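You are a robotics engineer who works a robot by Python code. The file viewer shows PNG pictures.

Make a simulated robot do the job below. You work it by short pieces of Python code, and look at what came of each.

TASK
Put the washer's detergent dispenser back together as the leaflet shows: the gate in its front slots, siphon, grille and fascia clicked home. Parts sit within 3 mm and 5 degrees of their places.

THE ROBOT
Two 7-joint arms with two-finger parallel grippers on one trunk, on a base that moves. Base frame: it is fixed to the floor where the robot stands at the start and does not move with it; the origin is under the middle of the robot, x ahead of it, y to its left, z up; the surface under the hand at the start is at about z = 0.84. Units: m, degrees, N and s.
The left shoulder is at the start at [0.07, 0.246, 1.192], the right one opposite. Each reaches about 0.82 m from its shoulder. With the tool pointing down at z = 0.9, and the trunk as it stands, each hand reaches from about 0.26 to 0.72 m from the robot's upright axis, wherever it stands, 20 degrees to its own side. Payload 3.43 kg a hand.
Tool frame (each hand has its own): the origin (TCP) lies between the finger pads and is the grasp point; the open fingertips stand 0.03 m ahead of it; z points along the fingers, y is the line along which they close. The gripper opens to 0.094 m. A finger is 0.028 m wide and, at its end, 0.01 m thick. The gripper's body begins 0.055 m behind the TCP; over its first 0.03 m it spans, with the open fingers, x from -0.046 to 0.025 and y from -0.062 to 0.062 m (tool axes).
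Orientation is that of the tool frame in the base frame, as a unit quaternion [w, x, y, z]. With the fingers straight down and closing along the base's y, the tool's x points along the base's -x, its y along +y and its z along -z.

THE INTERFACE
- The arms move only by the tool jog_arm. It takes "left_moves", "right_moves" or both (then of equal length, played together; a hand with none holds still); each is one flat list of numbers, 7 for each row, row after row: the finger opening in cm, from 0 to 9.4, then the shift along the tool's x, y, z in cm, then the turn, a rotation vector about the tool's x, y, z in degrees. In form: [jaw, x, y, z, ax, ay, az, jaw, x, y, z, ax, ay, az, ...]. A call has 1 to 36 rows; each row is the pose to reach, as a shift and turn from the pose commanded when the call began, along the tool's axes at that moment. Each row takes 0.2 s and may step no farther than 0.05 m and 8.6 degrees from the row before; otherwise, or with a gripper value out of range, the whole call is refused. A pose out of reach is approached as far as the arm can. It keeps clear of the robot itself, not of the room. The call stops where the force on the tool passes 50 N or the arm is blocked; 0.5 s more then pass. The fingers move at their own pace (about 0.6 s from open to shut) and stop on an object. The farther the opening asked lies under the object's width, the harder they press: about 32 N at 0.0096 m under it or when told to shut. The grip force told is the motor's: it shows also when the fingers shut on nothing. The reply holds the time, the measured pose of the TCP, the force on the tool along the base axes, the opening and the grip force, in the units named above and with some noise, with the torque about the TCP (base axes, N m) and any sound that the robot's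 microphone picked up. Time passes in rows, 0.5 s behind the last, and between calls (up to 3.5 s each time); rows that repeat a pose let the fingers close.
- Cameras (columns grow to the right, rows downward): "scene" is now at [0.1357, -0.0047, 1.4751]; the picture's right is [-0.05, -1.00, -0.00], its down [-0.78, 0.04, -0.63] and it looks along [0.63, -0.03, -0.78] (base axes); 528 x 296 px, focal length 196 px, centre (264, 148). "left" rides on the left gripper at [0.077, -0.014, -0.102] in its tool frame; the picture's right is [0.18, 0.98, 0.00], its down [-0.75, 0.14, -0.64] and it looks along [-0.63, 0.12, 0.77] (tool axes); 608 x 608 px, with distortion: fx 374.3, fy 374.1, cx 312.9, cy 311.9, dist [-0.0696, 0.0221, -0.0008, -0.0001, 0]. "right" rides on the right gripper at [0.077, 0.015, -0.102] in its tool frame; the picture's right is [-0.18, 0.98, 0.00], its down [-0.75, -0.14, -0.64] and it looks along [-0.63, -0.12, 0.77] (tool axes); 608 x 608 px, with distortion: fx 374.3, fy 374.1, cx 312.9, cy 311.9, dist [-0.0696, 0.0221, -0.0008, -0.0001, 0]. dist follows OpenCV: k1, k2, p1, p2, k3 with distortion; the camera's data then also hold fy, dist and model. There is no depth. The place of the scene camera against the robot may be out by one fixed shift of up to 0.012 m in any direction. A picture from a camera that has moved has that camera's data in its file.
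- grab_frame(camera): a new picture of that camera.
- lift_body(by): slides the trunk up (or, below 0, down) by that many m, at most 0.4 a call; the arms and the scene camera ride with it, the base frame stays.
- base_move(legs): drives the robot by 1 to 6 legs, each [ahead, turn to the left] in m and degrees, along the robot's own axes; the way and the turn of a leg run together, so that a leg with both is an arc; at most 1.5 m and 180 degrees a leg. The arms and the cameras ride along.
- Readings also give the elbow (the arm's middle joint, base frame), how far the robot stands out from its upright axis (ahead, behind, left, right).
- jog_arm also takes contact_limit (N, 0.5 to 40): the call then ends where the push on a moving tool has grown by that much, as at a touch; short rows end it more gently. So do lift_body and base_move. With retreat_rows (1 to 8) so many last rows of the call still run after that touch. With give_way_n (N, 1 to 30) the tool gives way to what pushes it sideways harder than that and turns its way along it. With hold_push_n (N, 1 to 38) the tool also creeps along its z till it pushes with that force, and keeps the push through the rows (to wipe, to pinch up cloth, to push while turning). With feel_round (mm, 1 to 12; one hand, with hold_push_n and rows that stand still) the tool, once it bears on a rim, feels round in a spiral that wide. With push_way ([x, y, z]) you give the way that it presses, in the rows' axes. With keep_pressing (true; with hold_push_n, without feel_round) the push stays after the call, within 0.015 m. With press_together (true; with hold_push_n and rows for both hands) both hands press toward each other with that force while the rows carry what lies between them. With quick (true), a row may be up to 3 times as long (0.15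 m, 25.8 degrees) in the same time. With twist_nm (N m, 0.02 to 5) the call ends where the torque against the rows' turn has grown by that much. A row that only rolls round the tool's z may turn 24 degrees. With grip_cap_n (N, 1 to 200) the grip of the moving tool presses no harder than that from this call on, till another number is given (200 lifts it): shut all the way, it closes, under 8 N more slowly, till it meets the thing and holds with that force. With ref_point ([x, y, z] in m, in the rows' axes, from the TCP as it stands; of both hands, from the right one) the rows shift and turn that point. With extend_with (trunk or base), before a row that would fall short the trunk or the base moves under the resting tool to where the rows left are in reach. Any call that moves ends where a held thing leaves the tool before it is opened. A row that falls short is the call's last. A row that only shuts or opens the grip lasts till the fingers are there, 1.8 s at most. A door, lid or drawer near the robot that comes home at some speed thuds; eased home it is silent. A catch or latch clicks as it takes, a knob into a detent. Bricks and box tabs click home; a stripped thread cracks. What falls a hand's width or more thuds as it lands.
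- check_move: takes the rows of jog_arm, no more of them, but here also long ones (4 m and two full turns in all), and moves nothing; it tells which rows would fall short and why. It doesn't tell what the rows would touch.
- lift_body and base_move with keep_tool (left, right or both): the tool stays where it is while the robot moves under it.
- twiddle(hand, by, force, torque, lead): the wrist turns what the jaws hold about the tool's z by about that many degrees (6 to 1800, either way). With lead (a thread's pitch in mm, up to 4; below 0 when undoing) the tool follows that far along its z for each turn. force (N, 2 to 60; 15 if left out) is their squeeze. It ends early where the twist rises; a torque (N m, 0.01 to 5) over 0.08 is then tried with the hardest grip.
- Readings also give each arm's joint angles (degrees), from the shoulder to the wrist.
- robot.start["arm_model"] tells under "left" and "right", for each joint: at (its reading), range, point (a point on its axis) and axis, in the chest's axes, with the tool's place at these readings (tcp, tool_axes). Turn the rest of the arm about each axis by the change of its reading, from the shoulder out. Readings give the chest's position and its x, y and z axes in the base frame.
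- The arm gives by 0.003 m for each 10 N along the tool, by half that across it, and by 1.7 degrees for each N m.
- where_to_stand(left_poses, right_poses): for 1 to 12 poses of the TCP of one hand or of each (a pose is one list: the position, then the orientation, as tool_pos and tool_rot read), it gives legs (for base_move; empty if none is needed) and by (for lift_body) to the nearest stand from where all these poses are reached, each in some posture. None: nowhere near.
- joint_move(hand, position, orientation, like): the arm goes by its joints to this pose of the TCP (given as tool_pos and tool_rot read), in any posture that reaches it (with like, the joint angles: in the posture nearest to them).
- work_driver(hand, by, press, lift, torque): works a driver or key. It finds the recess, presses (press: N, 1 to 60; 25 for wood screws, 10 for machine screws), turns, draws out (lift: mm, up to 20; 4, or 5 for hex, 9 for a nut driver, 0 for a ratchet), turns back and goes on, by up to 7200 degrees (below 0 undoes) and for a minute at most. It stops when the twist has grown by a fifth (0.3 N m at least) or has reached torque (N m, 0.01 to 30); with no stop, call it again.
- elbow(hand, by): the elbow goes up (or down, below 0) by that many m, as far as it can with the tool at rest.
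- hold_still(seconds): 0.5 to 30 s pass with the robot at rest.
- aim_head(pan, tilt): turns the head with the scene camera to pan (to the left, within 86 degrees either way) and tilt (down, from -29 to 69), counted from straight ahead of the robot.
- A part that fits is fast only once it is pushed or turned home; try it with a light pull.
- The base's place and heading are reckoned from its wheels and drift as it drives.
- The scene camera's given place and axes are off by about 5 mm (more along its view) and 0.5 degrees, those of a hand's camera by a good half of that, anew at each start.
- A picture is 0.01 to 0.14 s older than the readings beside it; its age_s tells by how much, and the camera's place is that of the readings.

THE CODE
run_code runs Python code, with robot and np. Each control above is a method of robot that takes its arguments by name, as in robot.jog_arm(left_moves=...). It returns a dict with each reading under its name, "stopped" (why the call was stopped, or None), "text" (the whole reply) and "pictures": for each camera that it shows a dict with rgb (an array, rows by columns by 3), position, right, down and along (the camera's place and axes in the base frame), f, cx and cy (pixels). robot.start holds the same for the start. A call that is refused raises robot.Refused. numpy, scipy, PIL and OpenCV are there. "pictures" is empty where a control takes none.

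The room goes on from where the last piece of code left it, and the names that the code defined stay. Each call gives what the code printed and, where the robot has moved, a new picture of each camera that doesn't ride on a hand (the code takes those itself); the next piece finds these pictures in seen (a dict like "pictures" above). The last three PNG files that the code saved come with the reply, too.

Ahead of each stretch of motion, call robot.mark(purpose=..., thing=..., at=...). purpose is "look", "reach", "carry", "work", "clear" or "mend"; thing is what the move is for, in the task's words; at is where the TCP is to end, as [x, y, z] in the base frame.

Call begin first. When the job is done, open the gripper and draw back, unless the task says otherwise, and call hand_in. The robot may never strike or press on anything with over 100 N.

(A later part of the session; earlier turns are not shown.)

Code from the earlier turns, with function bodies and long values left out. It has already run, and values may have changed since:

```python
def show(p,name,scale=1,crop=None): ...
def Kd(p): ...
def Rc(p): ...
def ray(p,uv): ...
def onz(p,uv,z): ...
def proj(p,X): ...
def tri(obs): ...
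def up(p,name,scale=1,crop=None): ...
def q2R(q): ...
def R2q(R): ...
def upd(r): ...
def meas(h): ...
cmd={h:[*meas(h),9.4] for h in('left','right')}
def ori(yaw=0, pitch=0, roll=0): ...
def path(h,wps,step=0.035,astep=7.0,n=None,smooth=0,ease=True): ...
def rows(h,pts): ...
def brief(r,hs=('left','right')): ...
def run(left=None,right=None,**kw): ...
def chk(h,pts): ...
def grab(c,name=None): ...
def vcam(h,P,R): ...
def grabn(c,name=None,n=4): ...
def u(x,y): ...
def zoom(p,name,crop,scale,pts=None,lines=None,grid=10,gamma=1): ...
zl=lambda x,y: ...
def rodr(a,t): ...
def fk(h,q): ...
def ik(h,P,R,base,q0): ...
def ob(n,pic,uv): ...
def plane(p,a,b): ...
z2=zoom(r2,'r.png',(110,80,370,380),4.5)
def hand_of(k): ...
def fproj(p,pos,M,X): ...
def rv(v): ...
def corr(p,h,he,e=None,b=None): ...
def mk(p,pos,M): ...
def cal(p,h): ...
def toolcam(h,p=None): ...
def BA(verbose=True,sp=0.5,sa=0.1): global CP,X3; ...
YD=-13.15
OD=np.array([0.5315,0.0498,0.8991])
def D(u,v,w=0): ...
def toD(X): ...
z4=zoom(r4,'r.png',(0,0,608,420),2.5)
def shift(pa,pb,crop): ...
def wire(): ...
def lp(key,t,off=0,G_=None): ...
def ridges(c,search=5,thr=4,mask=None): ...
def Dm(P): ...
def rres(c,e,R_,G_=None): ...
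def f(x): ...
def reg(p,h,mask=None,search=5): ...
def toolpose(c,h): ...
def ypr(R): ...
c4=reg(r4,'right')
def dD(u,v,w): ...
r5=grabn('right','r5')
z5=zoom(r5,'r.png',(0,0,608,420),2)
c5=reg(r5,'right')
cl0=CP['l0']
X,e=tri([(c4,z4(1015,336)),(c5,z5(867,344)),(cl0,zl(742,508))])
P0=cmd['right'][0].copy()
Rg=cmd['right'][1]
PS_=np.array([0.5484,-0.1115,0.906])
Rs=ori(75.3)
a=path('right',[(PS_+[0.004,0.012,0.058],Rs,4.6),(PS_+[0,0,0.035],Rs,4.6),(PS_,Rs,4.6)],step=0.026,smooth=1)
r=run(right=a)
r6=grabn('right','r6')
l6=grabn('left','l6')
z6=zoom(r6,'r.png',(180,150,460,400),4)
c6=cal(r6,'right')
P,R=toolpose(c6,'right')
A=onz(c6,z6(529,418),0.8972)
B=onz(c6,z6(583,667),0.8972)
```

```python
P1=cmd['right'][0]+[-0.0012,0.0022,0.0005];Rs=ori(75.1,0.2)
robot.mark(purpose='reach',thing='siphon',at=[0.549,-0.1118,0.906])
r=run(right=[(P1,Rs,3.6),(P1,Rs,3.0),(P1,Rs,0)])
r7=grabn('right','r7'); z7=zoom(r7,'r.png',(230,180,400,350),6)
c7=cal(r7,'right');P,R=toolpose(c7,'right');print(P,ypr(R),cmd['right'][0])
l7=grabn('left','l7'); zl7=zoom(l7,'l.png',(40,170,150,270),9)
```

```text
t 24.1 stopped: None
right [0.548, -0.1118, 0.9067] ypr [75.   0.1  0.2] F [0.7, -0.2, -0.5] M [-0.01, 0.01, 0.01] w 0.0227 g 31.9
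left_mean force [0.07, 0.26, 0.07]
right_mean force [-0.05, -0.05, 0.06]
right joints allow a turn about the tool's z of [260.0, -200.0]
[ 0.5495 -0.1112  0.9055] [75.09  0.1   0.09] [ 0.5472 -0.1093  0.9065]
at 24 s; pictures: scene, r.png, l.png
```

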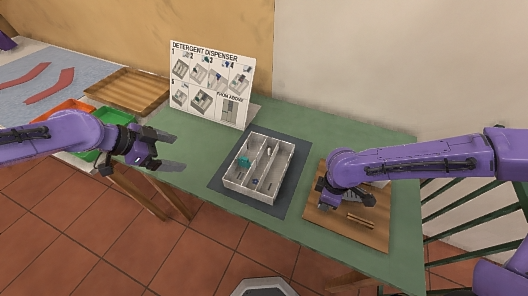

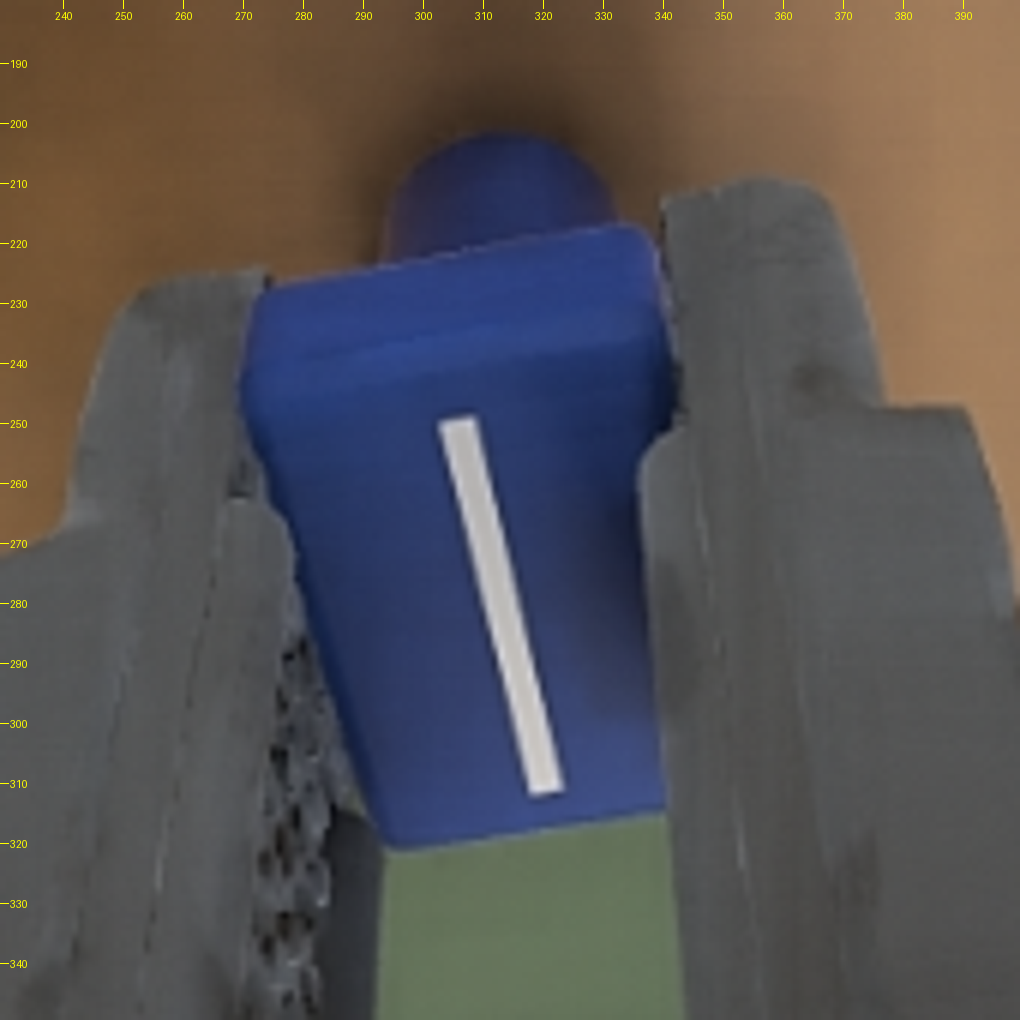

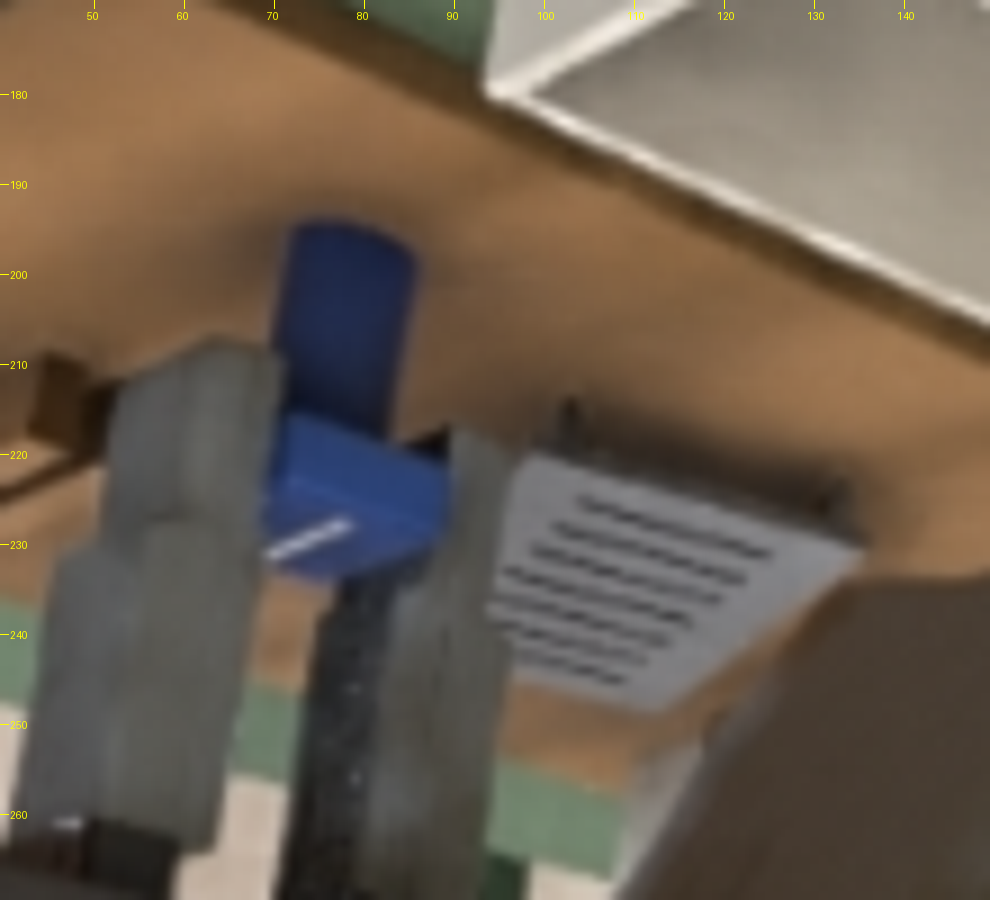

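```python
A=onz(c7,z7(456,419),0.8972);B=onz(c7,z7(548,794),0.8972);print(R.inv().apply((A+B)/2-P),np.linalg.norm(A-B))
H=D(194.4,90.0,54)+[-0.0007,0.001,0]
robot.mark(purpose='carry',thing='siphon',at=list(H))
Rs2=ori(90+YD-0.15,0.15)
a=path('right',[(P1+[0,0.003,0.04],Rs,0),(P1+[0.03,0.04,0.075],Rs,0),(H+[-0.015,-0.02,0.027],Rs2,0),(H,Rs2,0)],step=0.026,smooth=1)
r=run(right=a); print(r['right_elbow'],r['right_joint angles'],r['chest position'])
r8=grabn('right','r8'); l8=grabn('left','l8'); z8=zoom(r8,'r.png',(0,0,608,420),2);z8b=zoom(r8,'a.png',(260,150,370,260),9); zl8=zoom(l8,'l.png',(240,195,330,285),11)
c8=reg(r8,'right');cl8=reg(l8,'left');P,R=toolpose(c8,'right');print('tcp',toD(P),ypr(R))
```

```text
[-0.      0.0003  0.0083] 0.026993139660660807
t 27.6 stopped: None
right [0.7417, 0.0951, 0.9505] ypr [76.9  0.  -0.2] F [0.6, 0.0, 0.4] M [0.05, 0.01, -0.04] w 0.0227 g 32.1
right joints allow a turn about the tool's z of [200.0, -190.0]
[0.5404, -0.155, 1.2425] [103.3, 6.5, 55.2, 59.4, -36.3, -82.7, 2.9] [0.1391, 0.0152, 1.1932]
reg right 95 [-1.24 -0.7  -0.13 -0.08  0.1   0.16] 0.08
reg left 217 [-0.05 -0.07  0.81  0.04  0.12  0.19] 0.07
tcp [194.3102  91.7365  53.3288] [77.04  0.04  0.05]
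at 28 s; pictures: scene, r.png, a.png, l.png
```

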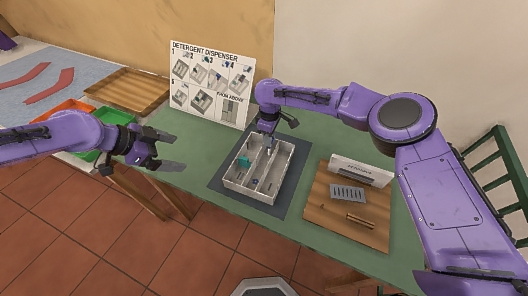

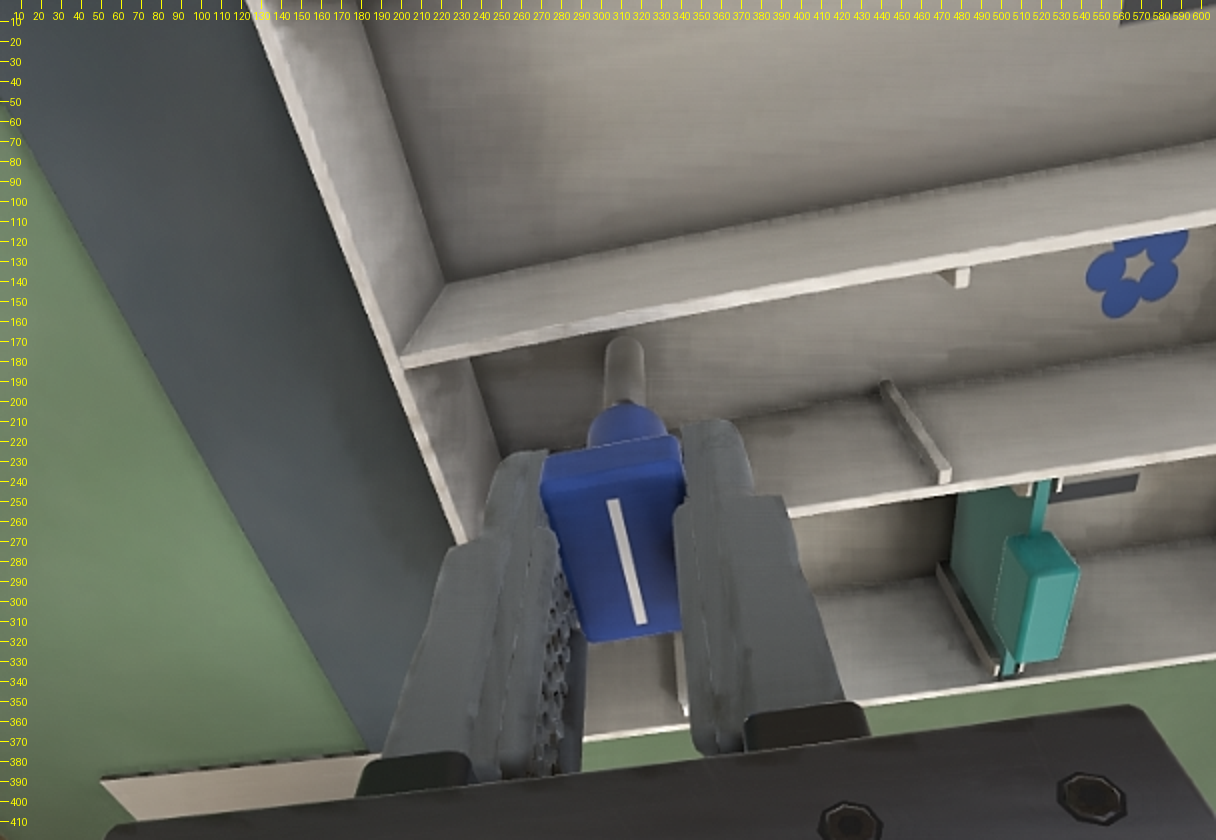

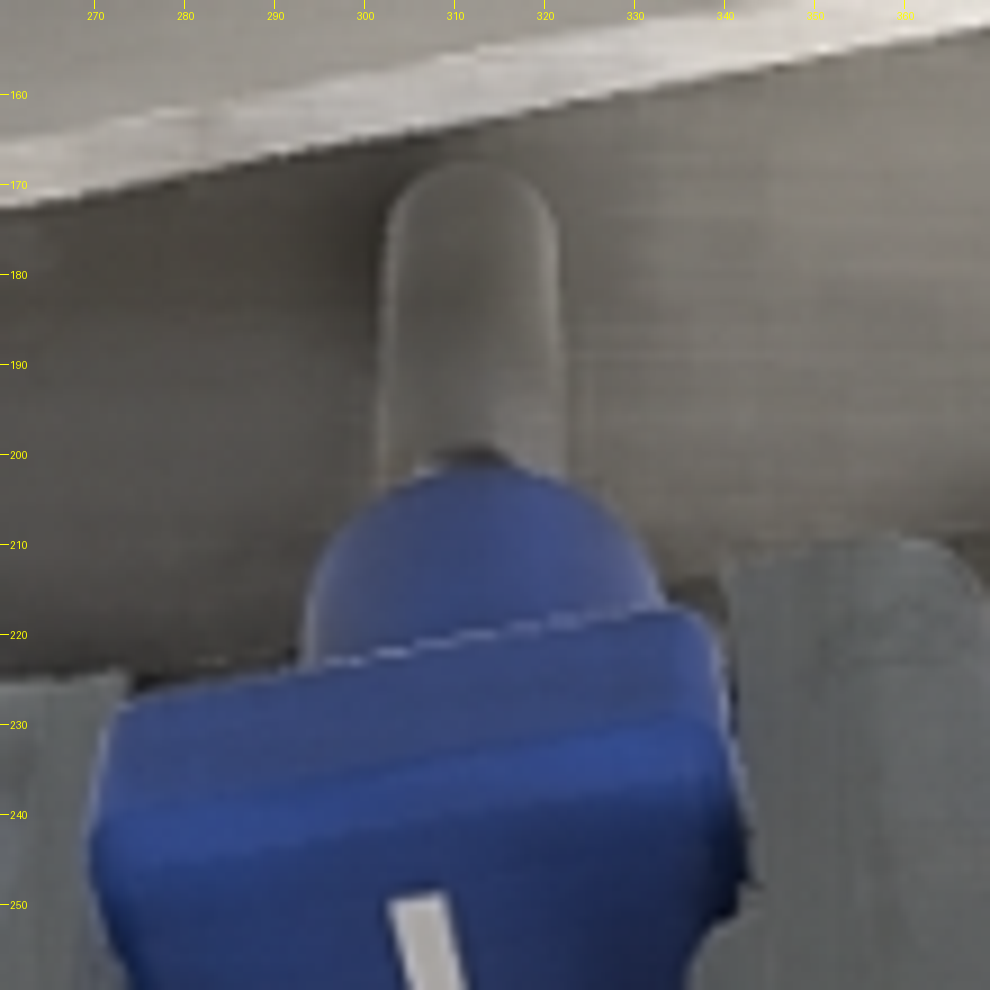

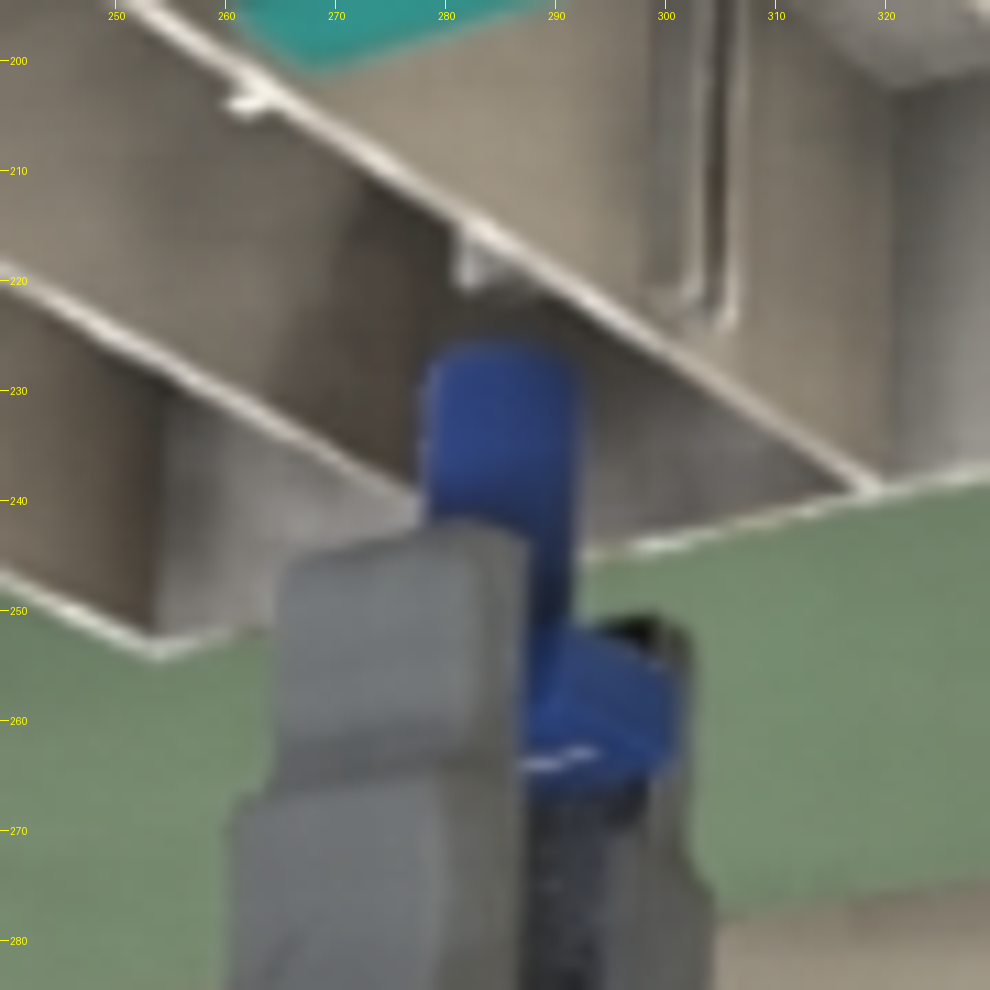

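```python
def vaxis(obs):
    A=[];b=[]
    for c,uv in obs:
        v=ray(c,uv);n=np.array([-v[1],v[0]]);n/=np.linalg.norm(n);A.append(n);b.append(n@c['position'][:2])
    return toD(np.r_[np.linalg.lstsq(np.array(A),np.array(b),rcond=None)[0],OD[2]])
cl6=reg(l6,'left')
zl6=zoom(l6,'l.png',(270,205,300,235),20)
print('post',vaxis([(c8,z8b(472,440)),(cl6,(284.9,219.5))]))
print('tube',vaxis([(c8,z8b(485,630)),(cl8,zl8(500,430))]))
print('post base',toD(onz(c8,z8b(471,240),OD[2]-0.0515)))
print('ribs',toD(onz(c8,z8(956,289),OD[2])),toD(onz(c8,z8(970,286),OD[2])),toD(onz(c8,z8(937,472),OD[2])),toD(onz(c8,z8(951,470),OD[2])))
zoom(grab('scene'),'s.png',(290,150,400,260),8)
```

```text
reg left 239 [-0.22  0.04  0.85  0.02  0.13  0.21] 0.06
post [194.4038  89.7233   0.    ]
tube [194.0287  91.398    0.    ]
post base [194.5633  89.9142 -51.5   ]
ribs [125.3176  70.0554   0.    ] [122.643   69.9262   0.    ] [126.2299 110.4882   0.    ] [123.0819 110.5211   0.    ]
at 28 s; pictures: l.png, s.png
```

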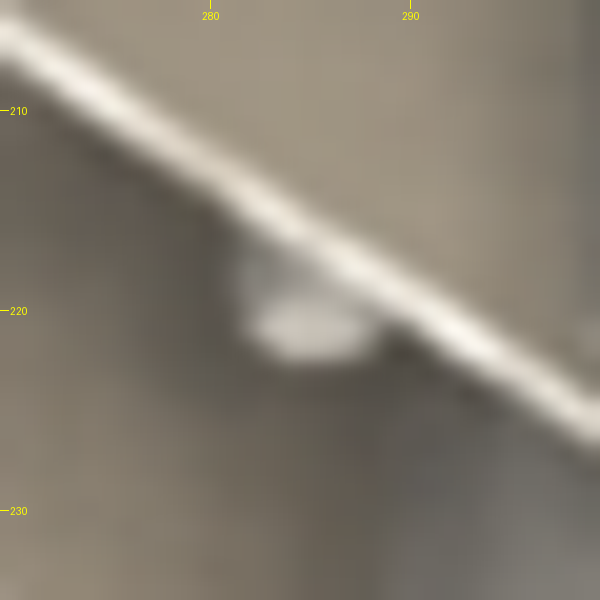

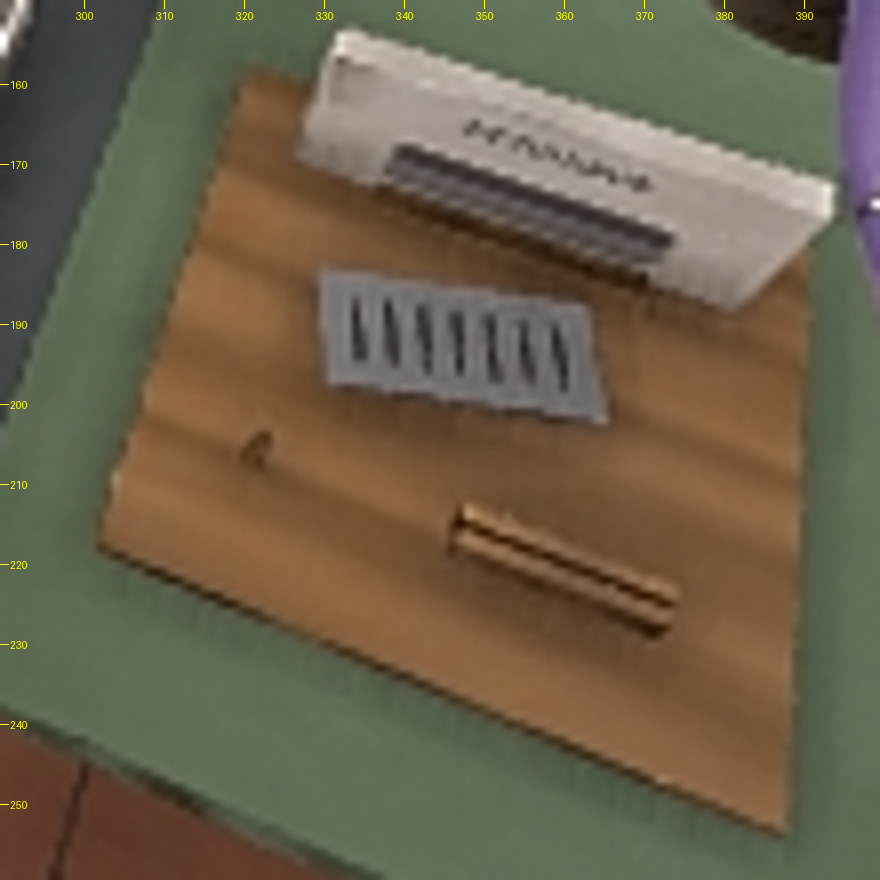

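```python
P0=cmd['right'][0].copy();Rs2=cmd['right'][1]
robot.mark(purpose='carry',thing='siphon',at=list(D(194.4,90,3)))
a=path('right',[(P0+dD(0.4,-1.65,-5),Rs2,0),(P0+dD(0.4,-1.65,-44),Rs2,0)],step=0.005,ease=False)
a+=[(P0+dD(0.4,-1.65,-w),Rs2,0) for w in(47,49.5,51.5)]
r=run(right=a,contact_limit=6); print(toD(r['right_tool_pos']))
r9=grabn('right','r9'); l9=grabn('left','l9'); z9=zoom(r9,'r.png',(0,0,608,420),2); zl9=zoom(l9,'l.png',(240,175,340,275),8)
c9=reg(r9,'right');P,R=toolpose(c9,'right');print('tcp',toD(P),ypr(R))
```

```text
t 30.7 stopped: stopped in row 12 (right hand): the force on the tool changed by as much as was asked; the commanded pose now lies on the row's line, as far along as the tool got
right [0.743, 0.0931, 0.9054] ypr [76.8  0.5  0.1] F [-0.6, 3.0, 0.8] M [0.05, -0.01, 0.01] w 0.0227 g 31.8
right joints allow a turn about the tool's z of [200.0, -180.0]
heard snap
stopped in row 12 (right hand) the force on the tool changed by as much as was asked; the commanded pose now lies on the row's line, as far along as the tool got
[196.1032  90.2811   6.3   ]
reg right 60 [ 0.51 -0.12  0.22 -0.03  0.08  0.18] 0.1
tcp [194.6249  89.4855   7.9463] [77.02  0.38  0.01]
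at 31 s; pictures: scene, r.png, l.png
```

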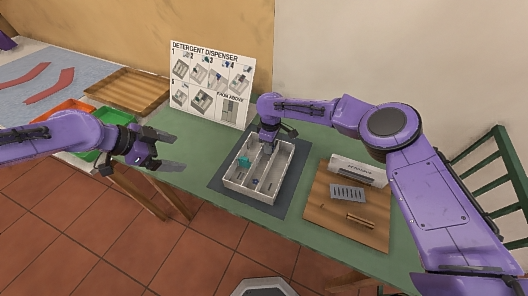

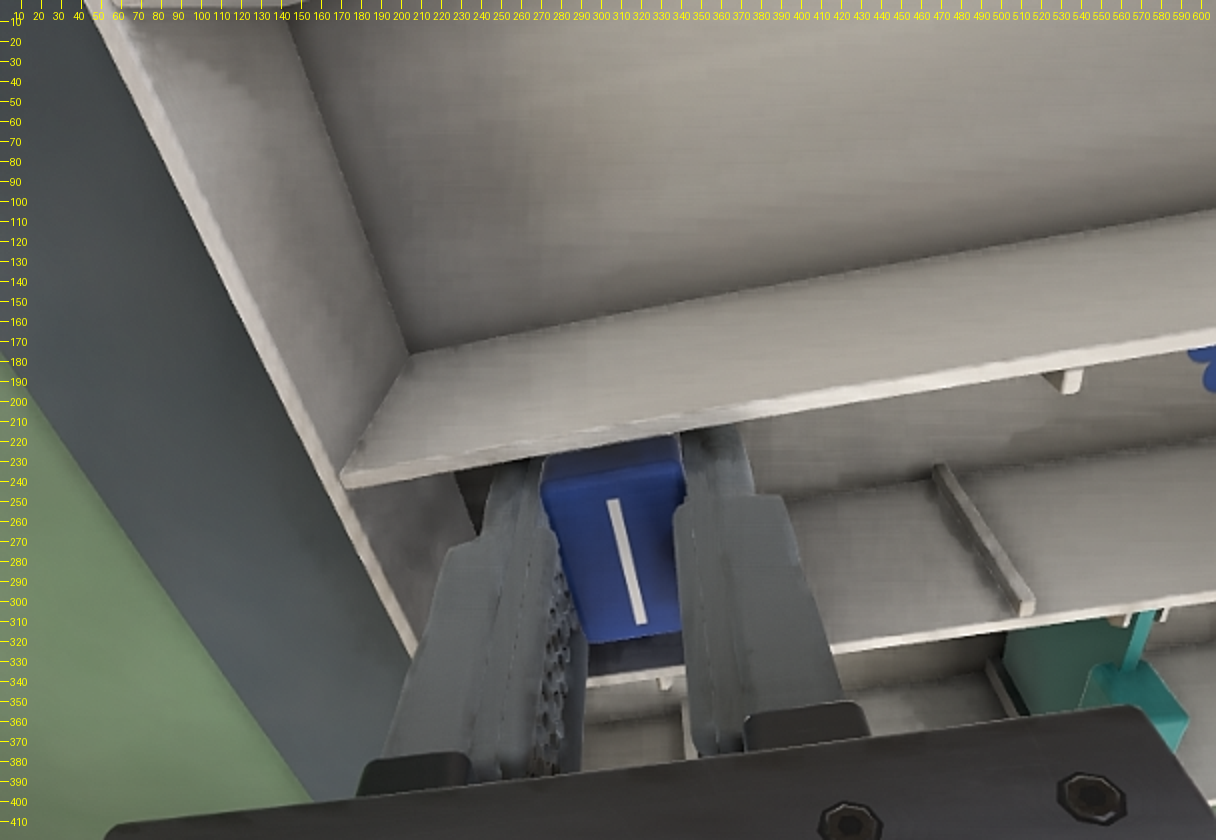

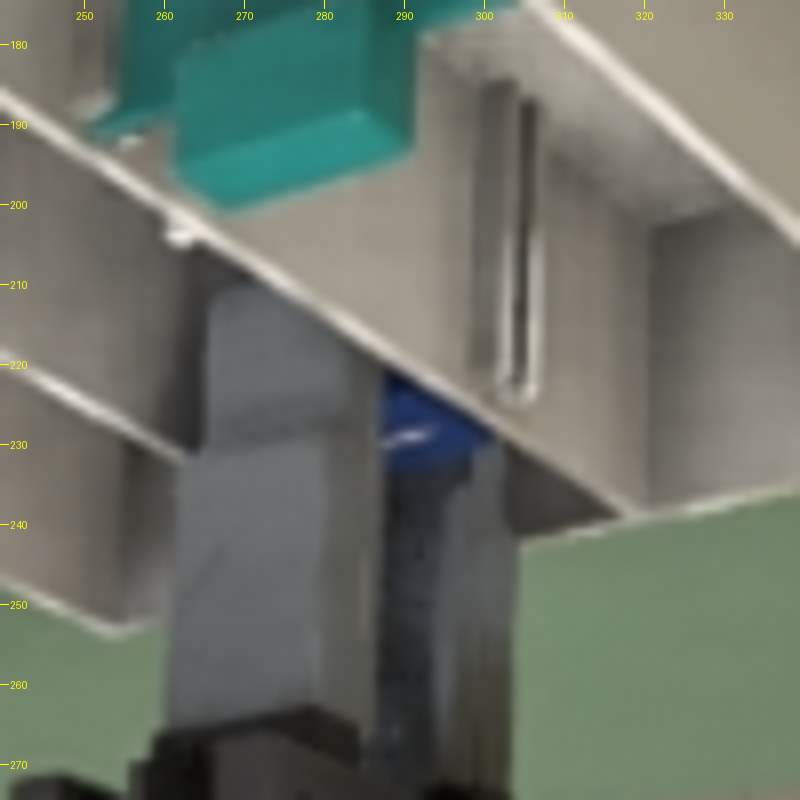

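```python
Pc=P0+dD(0.4,-1.65,-45.6);cmd['right'][0]=Pc.copy();cmd['right'][1]=Rs2
robot.mark(purpose='work',thing='siphon',at=list(D(194.4,90,6)))
def state(n=2):
    c=reg(grabn('right',None,n),'right');P,R=toolpose(c,'right');print('tcp in drawer',toD(P).round(2),ypr(R));return c
Q=Pc+dD(0,0.4,-4)
r=run(right=[(Pc+dD(0,0.4,-2),Rs2,0),(Q,Rs2,0)]);state()
```

```text
t 31.2 stopped: None
right [0.743, 0.093, 0.9053] ypr [76.8  0.5  0.1] F [-0.1, 2.3, 5.6] M [0.03, 0.03, 0.0] w 0.0227 g 32.1
right joints allow a turn about the tool's z of [200.0, -180.0]
reg right 60 [ 0.48 -0.04  0.21 -0.02  0.08  0.2 ] 0.11
tcp in drawer [194.64  89.52   7.88] [77.02  0.41 -0.02]
at 31 s; pictures: scene
```

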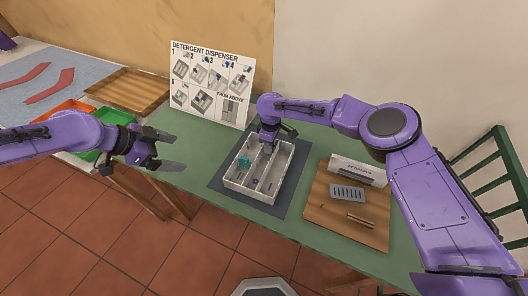

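```python
r=run(right=[(Pc+dD(0,0.4,-6.5),Rs2,0),(Pc+dD(0,0.4,-8.5),Rs2,0)]);state()
r=run(right=[(Pc+dD(0,0.6,-4),Rs2,0),(Pc+dD(0,0.6,0),Rs2,0),(Pc+dD(0,0.6,2.0),Rs2,0)]);state()
l10=grabn('left','l10');reg(l10,'left')
```

```text
t 31.9 stopped: None
right [0.743, 0.093, 0.9053] ypr [76.8  0.4 -0. ] F [1.7, 2.8, 15.0] M [-0.03, 0.11, 0.04] w 0.0227 g 31.5
right joints allow a turn about the tool's z of [200.0, -180.0]
reg right 60 [ 0.48  0.01  0.28 -0.08  0.09  0.19] 0.09
tcp in drawer [194.62  89.49   7.9 ] [77.    0.38 -0.05]
t 33.0 stopped: None
right [0.7419, 0.0922, 0.9074] ypr [76.6  0.3 -0.1] F [-0.7, 0.8, -2.5] M [0.01, -0.1, -0.05] w 0.0227 g 32.0
right joints allow a turn about the tool's z of [200.0, -180.0]
reg right 60 [ 0.33  0.8  -0.13  0.03  0.08  0.39] 0.12
tcp in drawer [194.6   89.51   7.92] [77.08  0.33 -0.03]
reg left 211 [-1.82  0.31  0.57  0.06  0.16  0.45] 0.06
at 33 s; pictures: scene
```

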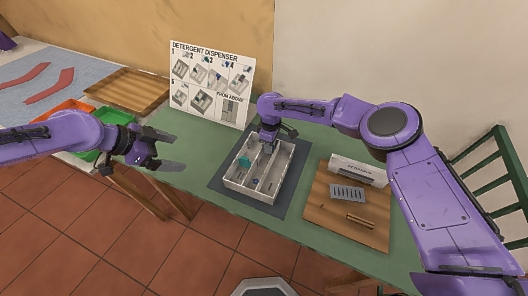

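```python
Q=Pc+dD(0,0.6,-0.7)
robot.mark(purpose='clear',thing='siphon',at=list(Q+[0,0,0.05]))
a=[(Q,Rs2,0),(Q,Rs2,3.4),(Q,Rs2,3.4),(Q+[0,0,0.004],Rs2,3.4),(Q+[0,0,0.018],Rs2,3.4),(Q+[0,0,0.038],Rs2,3.4),(Q+[-0.003,-0.003,0.056],Rs2,3.4)]
r=run(right=a)
PGr=np.array([0.609,-0.1964,0.900]);Rr=ori(89.8,0.15)
off=np.array([-0.0015,0.002,0.0005])
robot.mark(purpose='reach',thing='grille',at=list(PGr))
a=path('right',[((0.64,-0.07,0.975),ori(84),5.5),(PGr+off+[0,0.01,0.06],Rr,7.0),(PGr+off+[0,0,0.035],Rr,7.0),(PGr+off,Rr,7.0)],step=0.026,smooth=1)
r=run(right=a);print(r['right_elbow'])
r11=grabn('right','r11'); l11=grabn('left','l11'); z11=zoom(r11,'r.png',(130,40,490,410),3.5); zl11=zoom(l11,'l.png',(70,150,340,280),5.5)
zoom(l11,'a.png',(450,170,550,280),10)
```

```text
t 35.0 stopped: None
right [0.7389, 0.0898, 0.9619] ypr [76.7  0.2  0.3] F [-0.1, 0.6, -0.4] M [-0.03, -0.01, -0.02] w 0.0341 g 0.0
right joints allow a turn about the tool's z of [200.0, -190.0]
t 38.8 stopped: None
right [0.6089, -0.1944, 0.8984] ypr [89.8  0.3  0.2] F [-0.7, 0.2, 0.5] M [0.0, 0.0, -0.02] w 0.0704 g 0.1
right joints allow a turn about the tool's z of [290.0, -160.0]
[0.4405, -0.4341, 1.2504]
at 39 s; pictures: scene, r.png, l.png, a.png
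```

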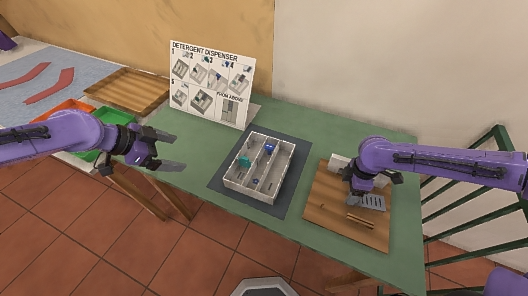

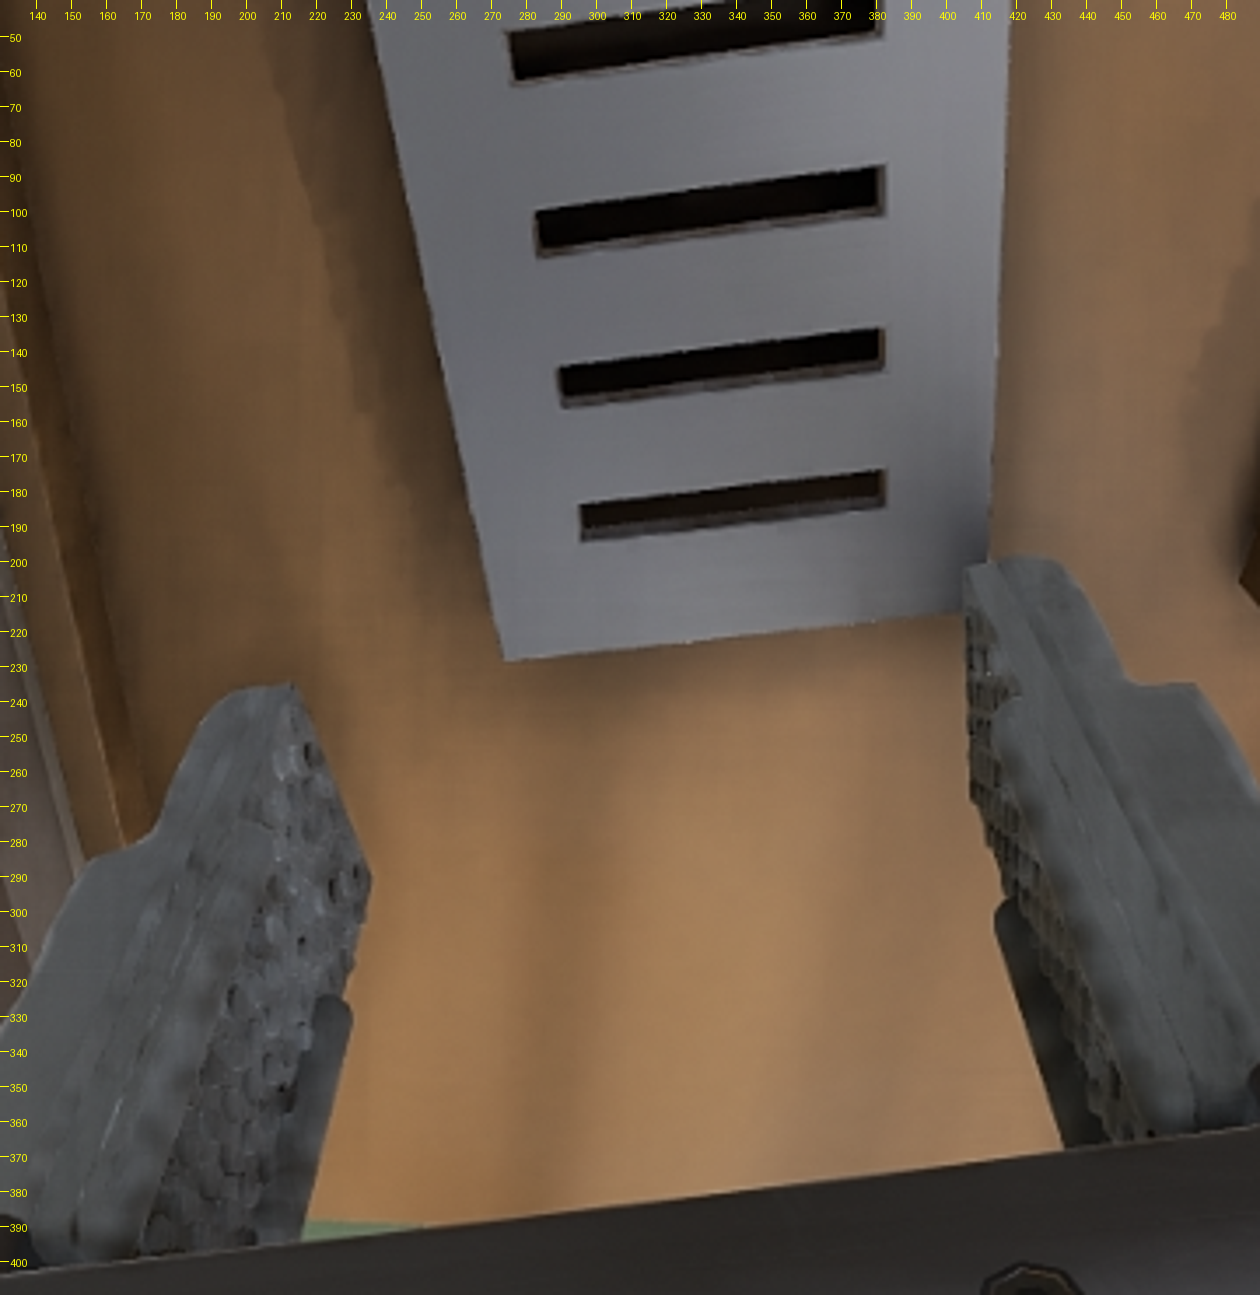

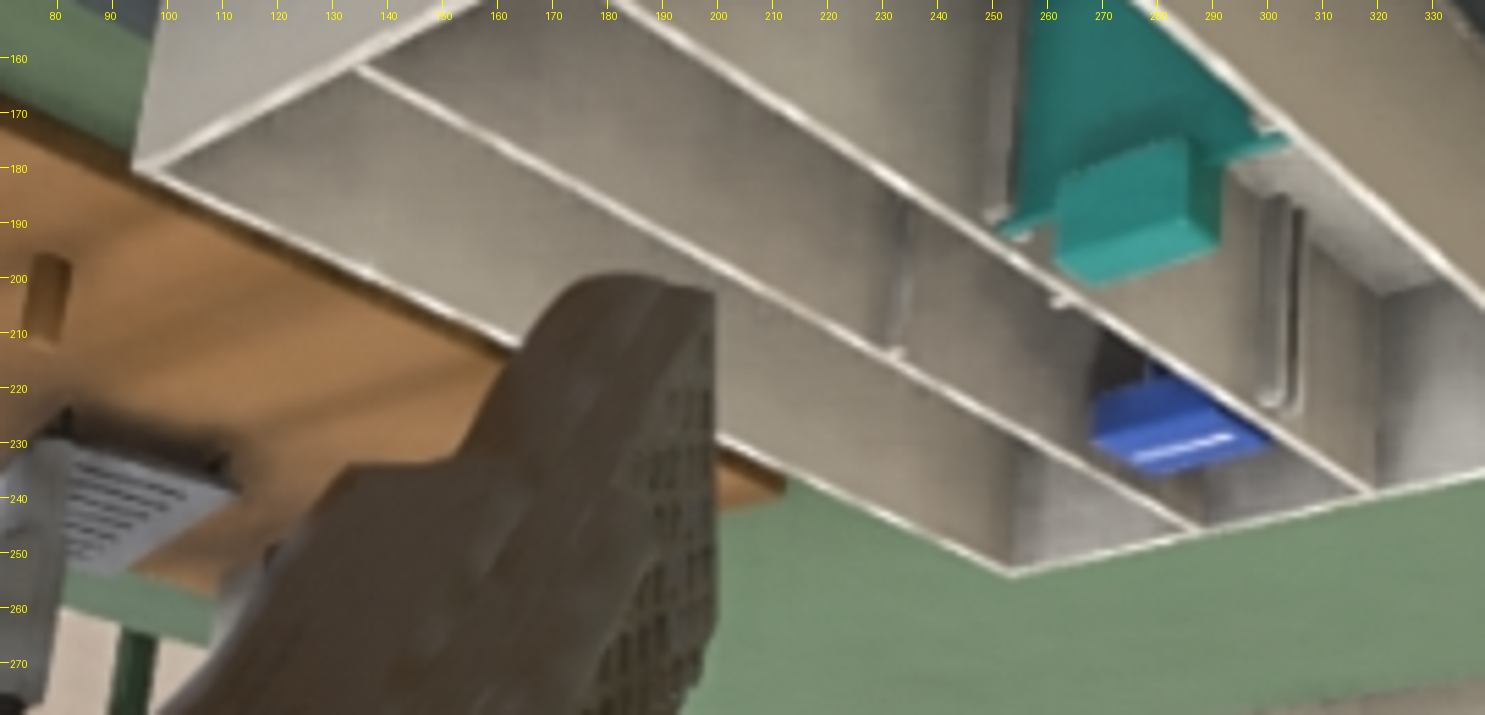

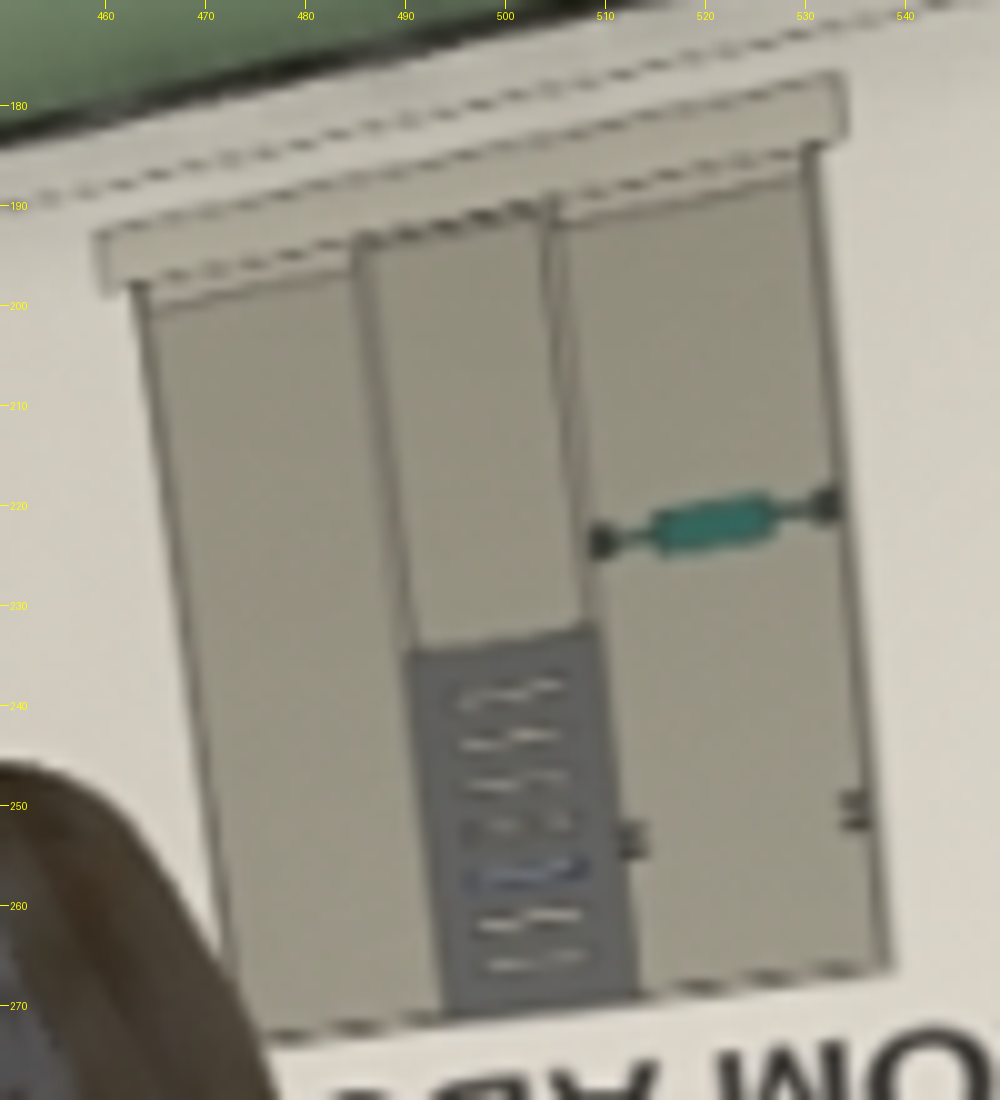

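```python
c11=cal(r11,'right');P,R=toolpose(c11,'right');print(P,ypr(R),cmd['right'][0])
zg=0.8626
for a in[(504,661),(368,2),(1010,2),(989,540),(960,612)]: print(onz(c11,z11(*a),zg))
r12=grabn('right','r12');z12=zoom(r12,'r.png',(0,0,608,420),2.2)
s12=grabn('scene');zoom(s12,'s.png',(290,140,420,260),8)
print(shift(r11,r12,(240,20,420,240)))
print(proj(c11,[X3['faBL'],X3['faBR'],X3['boardFL']]))
```

```text
[ 0.6094 -0.1942  0.8982] [89.83  0.31  0.04] [ 0.6075 -0.1944  0.9005]
[ 0.6233 -0.2033  0.8626]
[ 0.619  -0.2652  0.8626]
[ 0.5662 -0.2551  0.8626]
[ 0.5695 -0.2075  0.8626]
[ 0.5729 -0.1998  0.8626]
(array([ 0.01, -0.  ], dtype=float32), 1.0)
[[ 176.8563  356.4312]
 [  23.4953 -256.7104]
 [ 111.4285  382.3846]]
at 39 s; pictures: r.png, s.png
```

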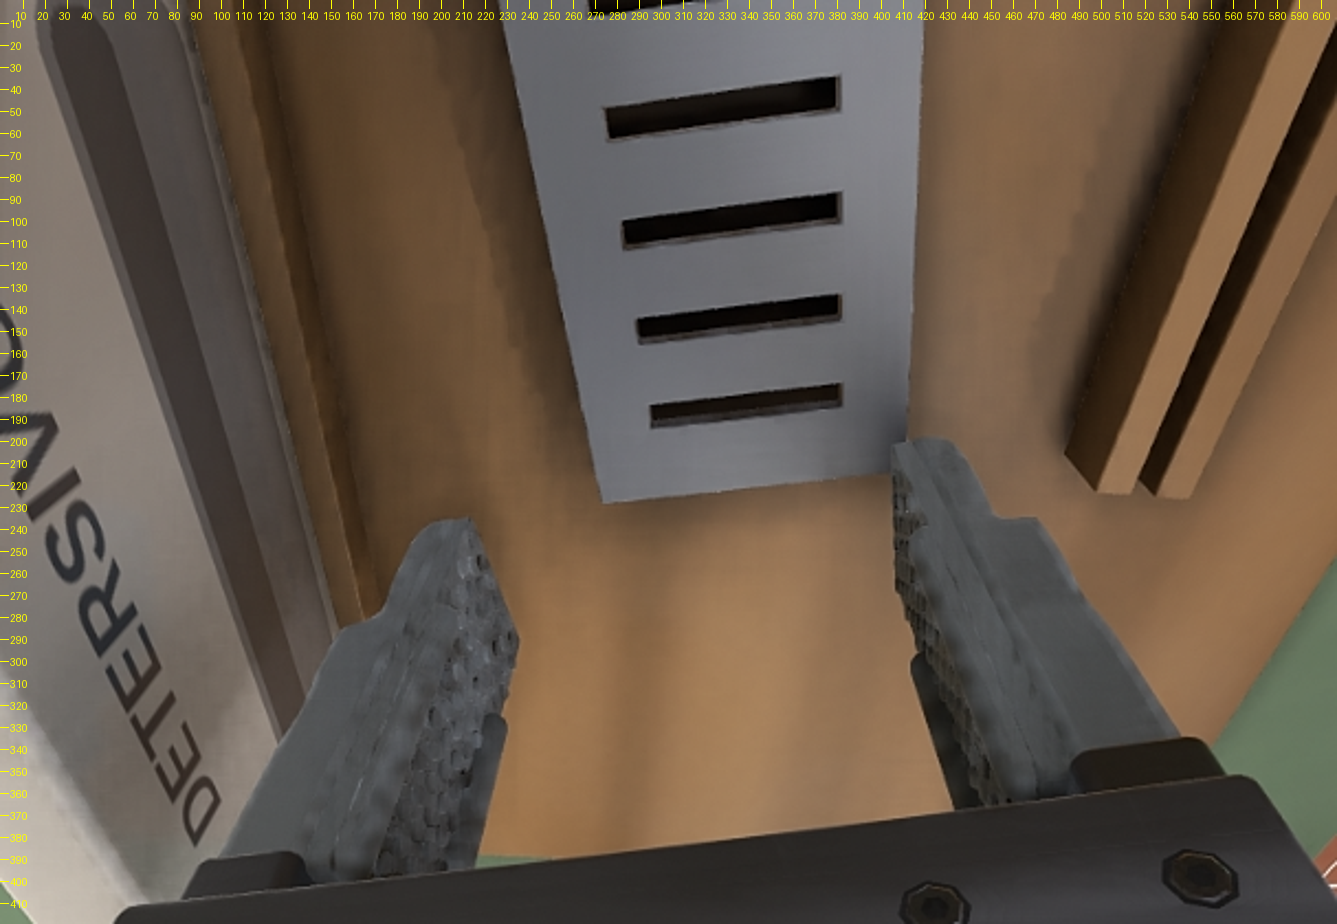

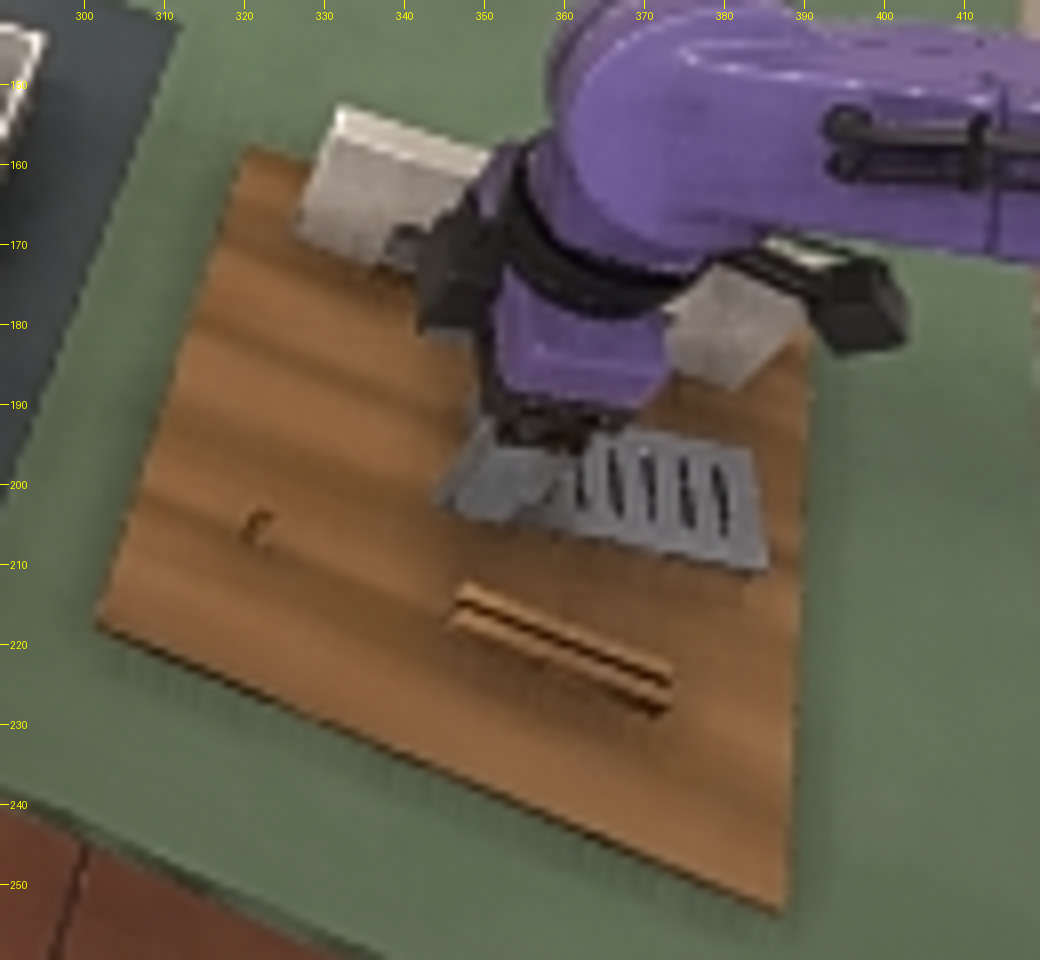

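```python
PGr=np.array([0.5928,-0.2581,0.8925]);off=cmd['right'][0]-P;Rr=ori(86.0,-0.1)
robot.mark(purpose='reach',thing='grille',at=list(PGr))
P0=cmd['right'][0].copy()
a=path('right',[(P0+[-0.006,-0.008,0.004],ori(89),7.0),(PGr+off+[0.001,0.012,0.009],Rr,7.0),(PGr+off,Rr,7.0)],step=0.016)
r=run(right=a);print(r['right_elbow'])
r13=grabn('right','r13'); z13=zoom(r13,'r.png',(170,20,470,390),4)
c13=cal(r13,'right');P,R=toolpose(c13,'right');print(P,ypr(R),cmd['right'][0])
```

```text
t 40.4 stopped: None
right [0.5927, -0.2582, 0.894] ypr [85.9  0.1  0.1] F [0.6, -0.1, 0.4] M [0.02, -0.01, 0.0] w 0.0704 g 0.0
right joints allow a turn about the tool's z of [190.0, -160.0]
[0.3661, -0.4797, 1.1988]
[ 0.5928 -0.2589  0.8926] [85.94  0.14  0.17] [ 0.5909 -0.2583  0.8948]
at 40 s; pictures: scene, r.png
```

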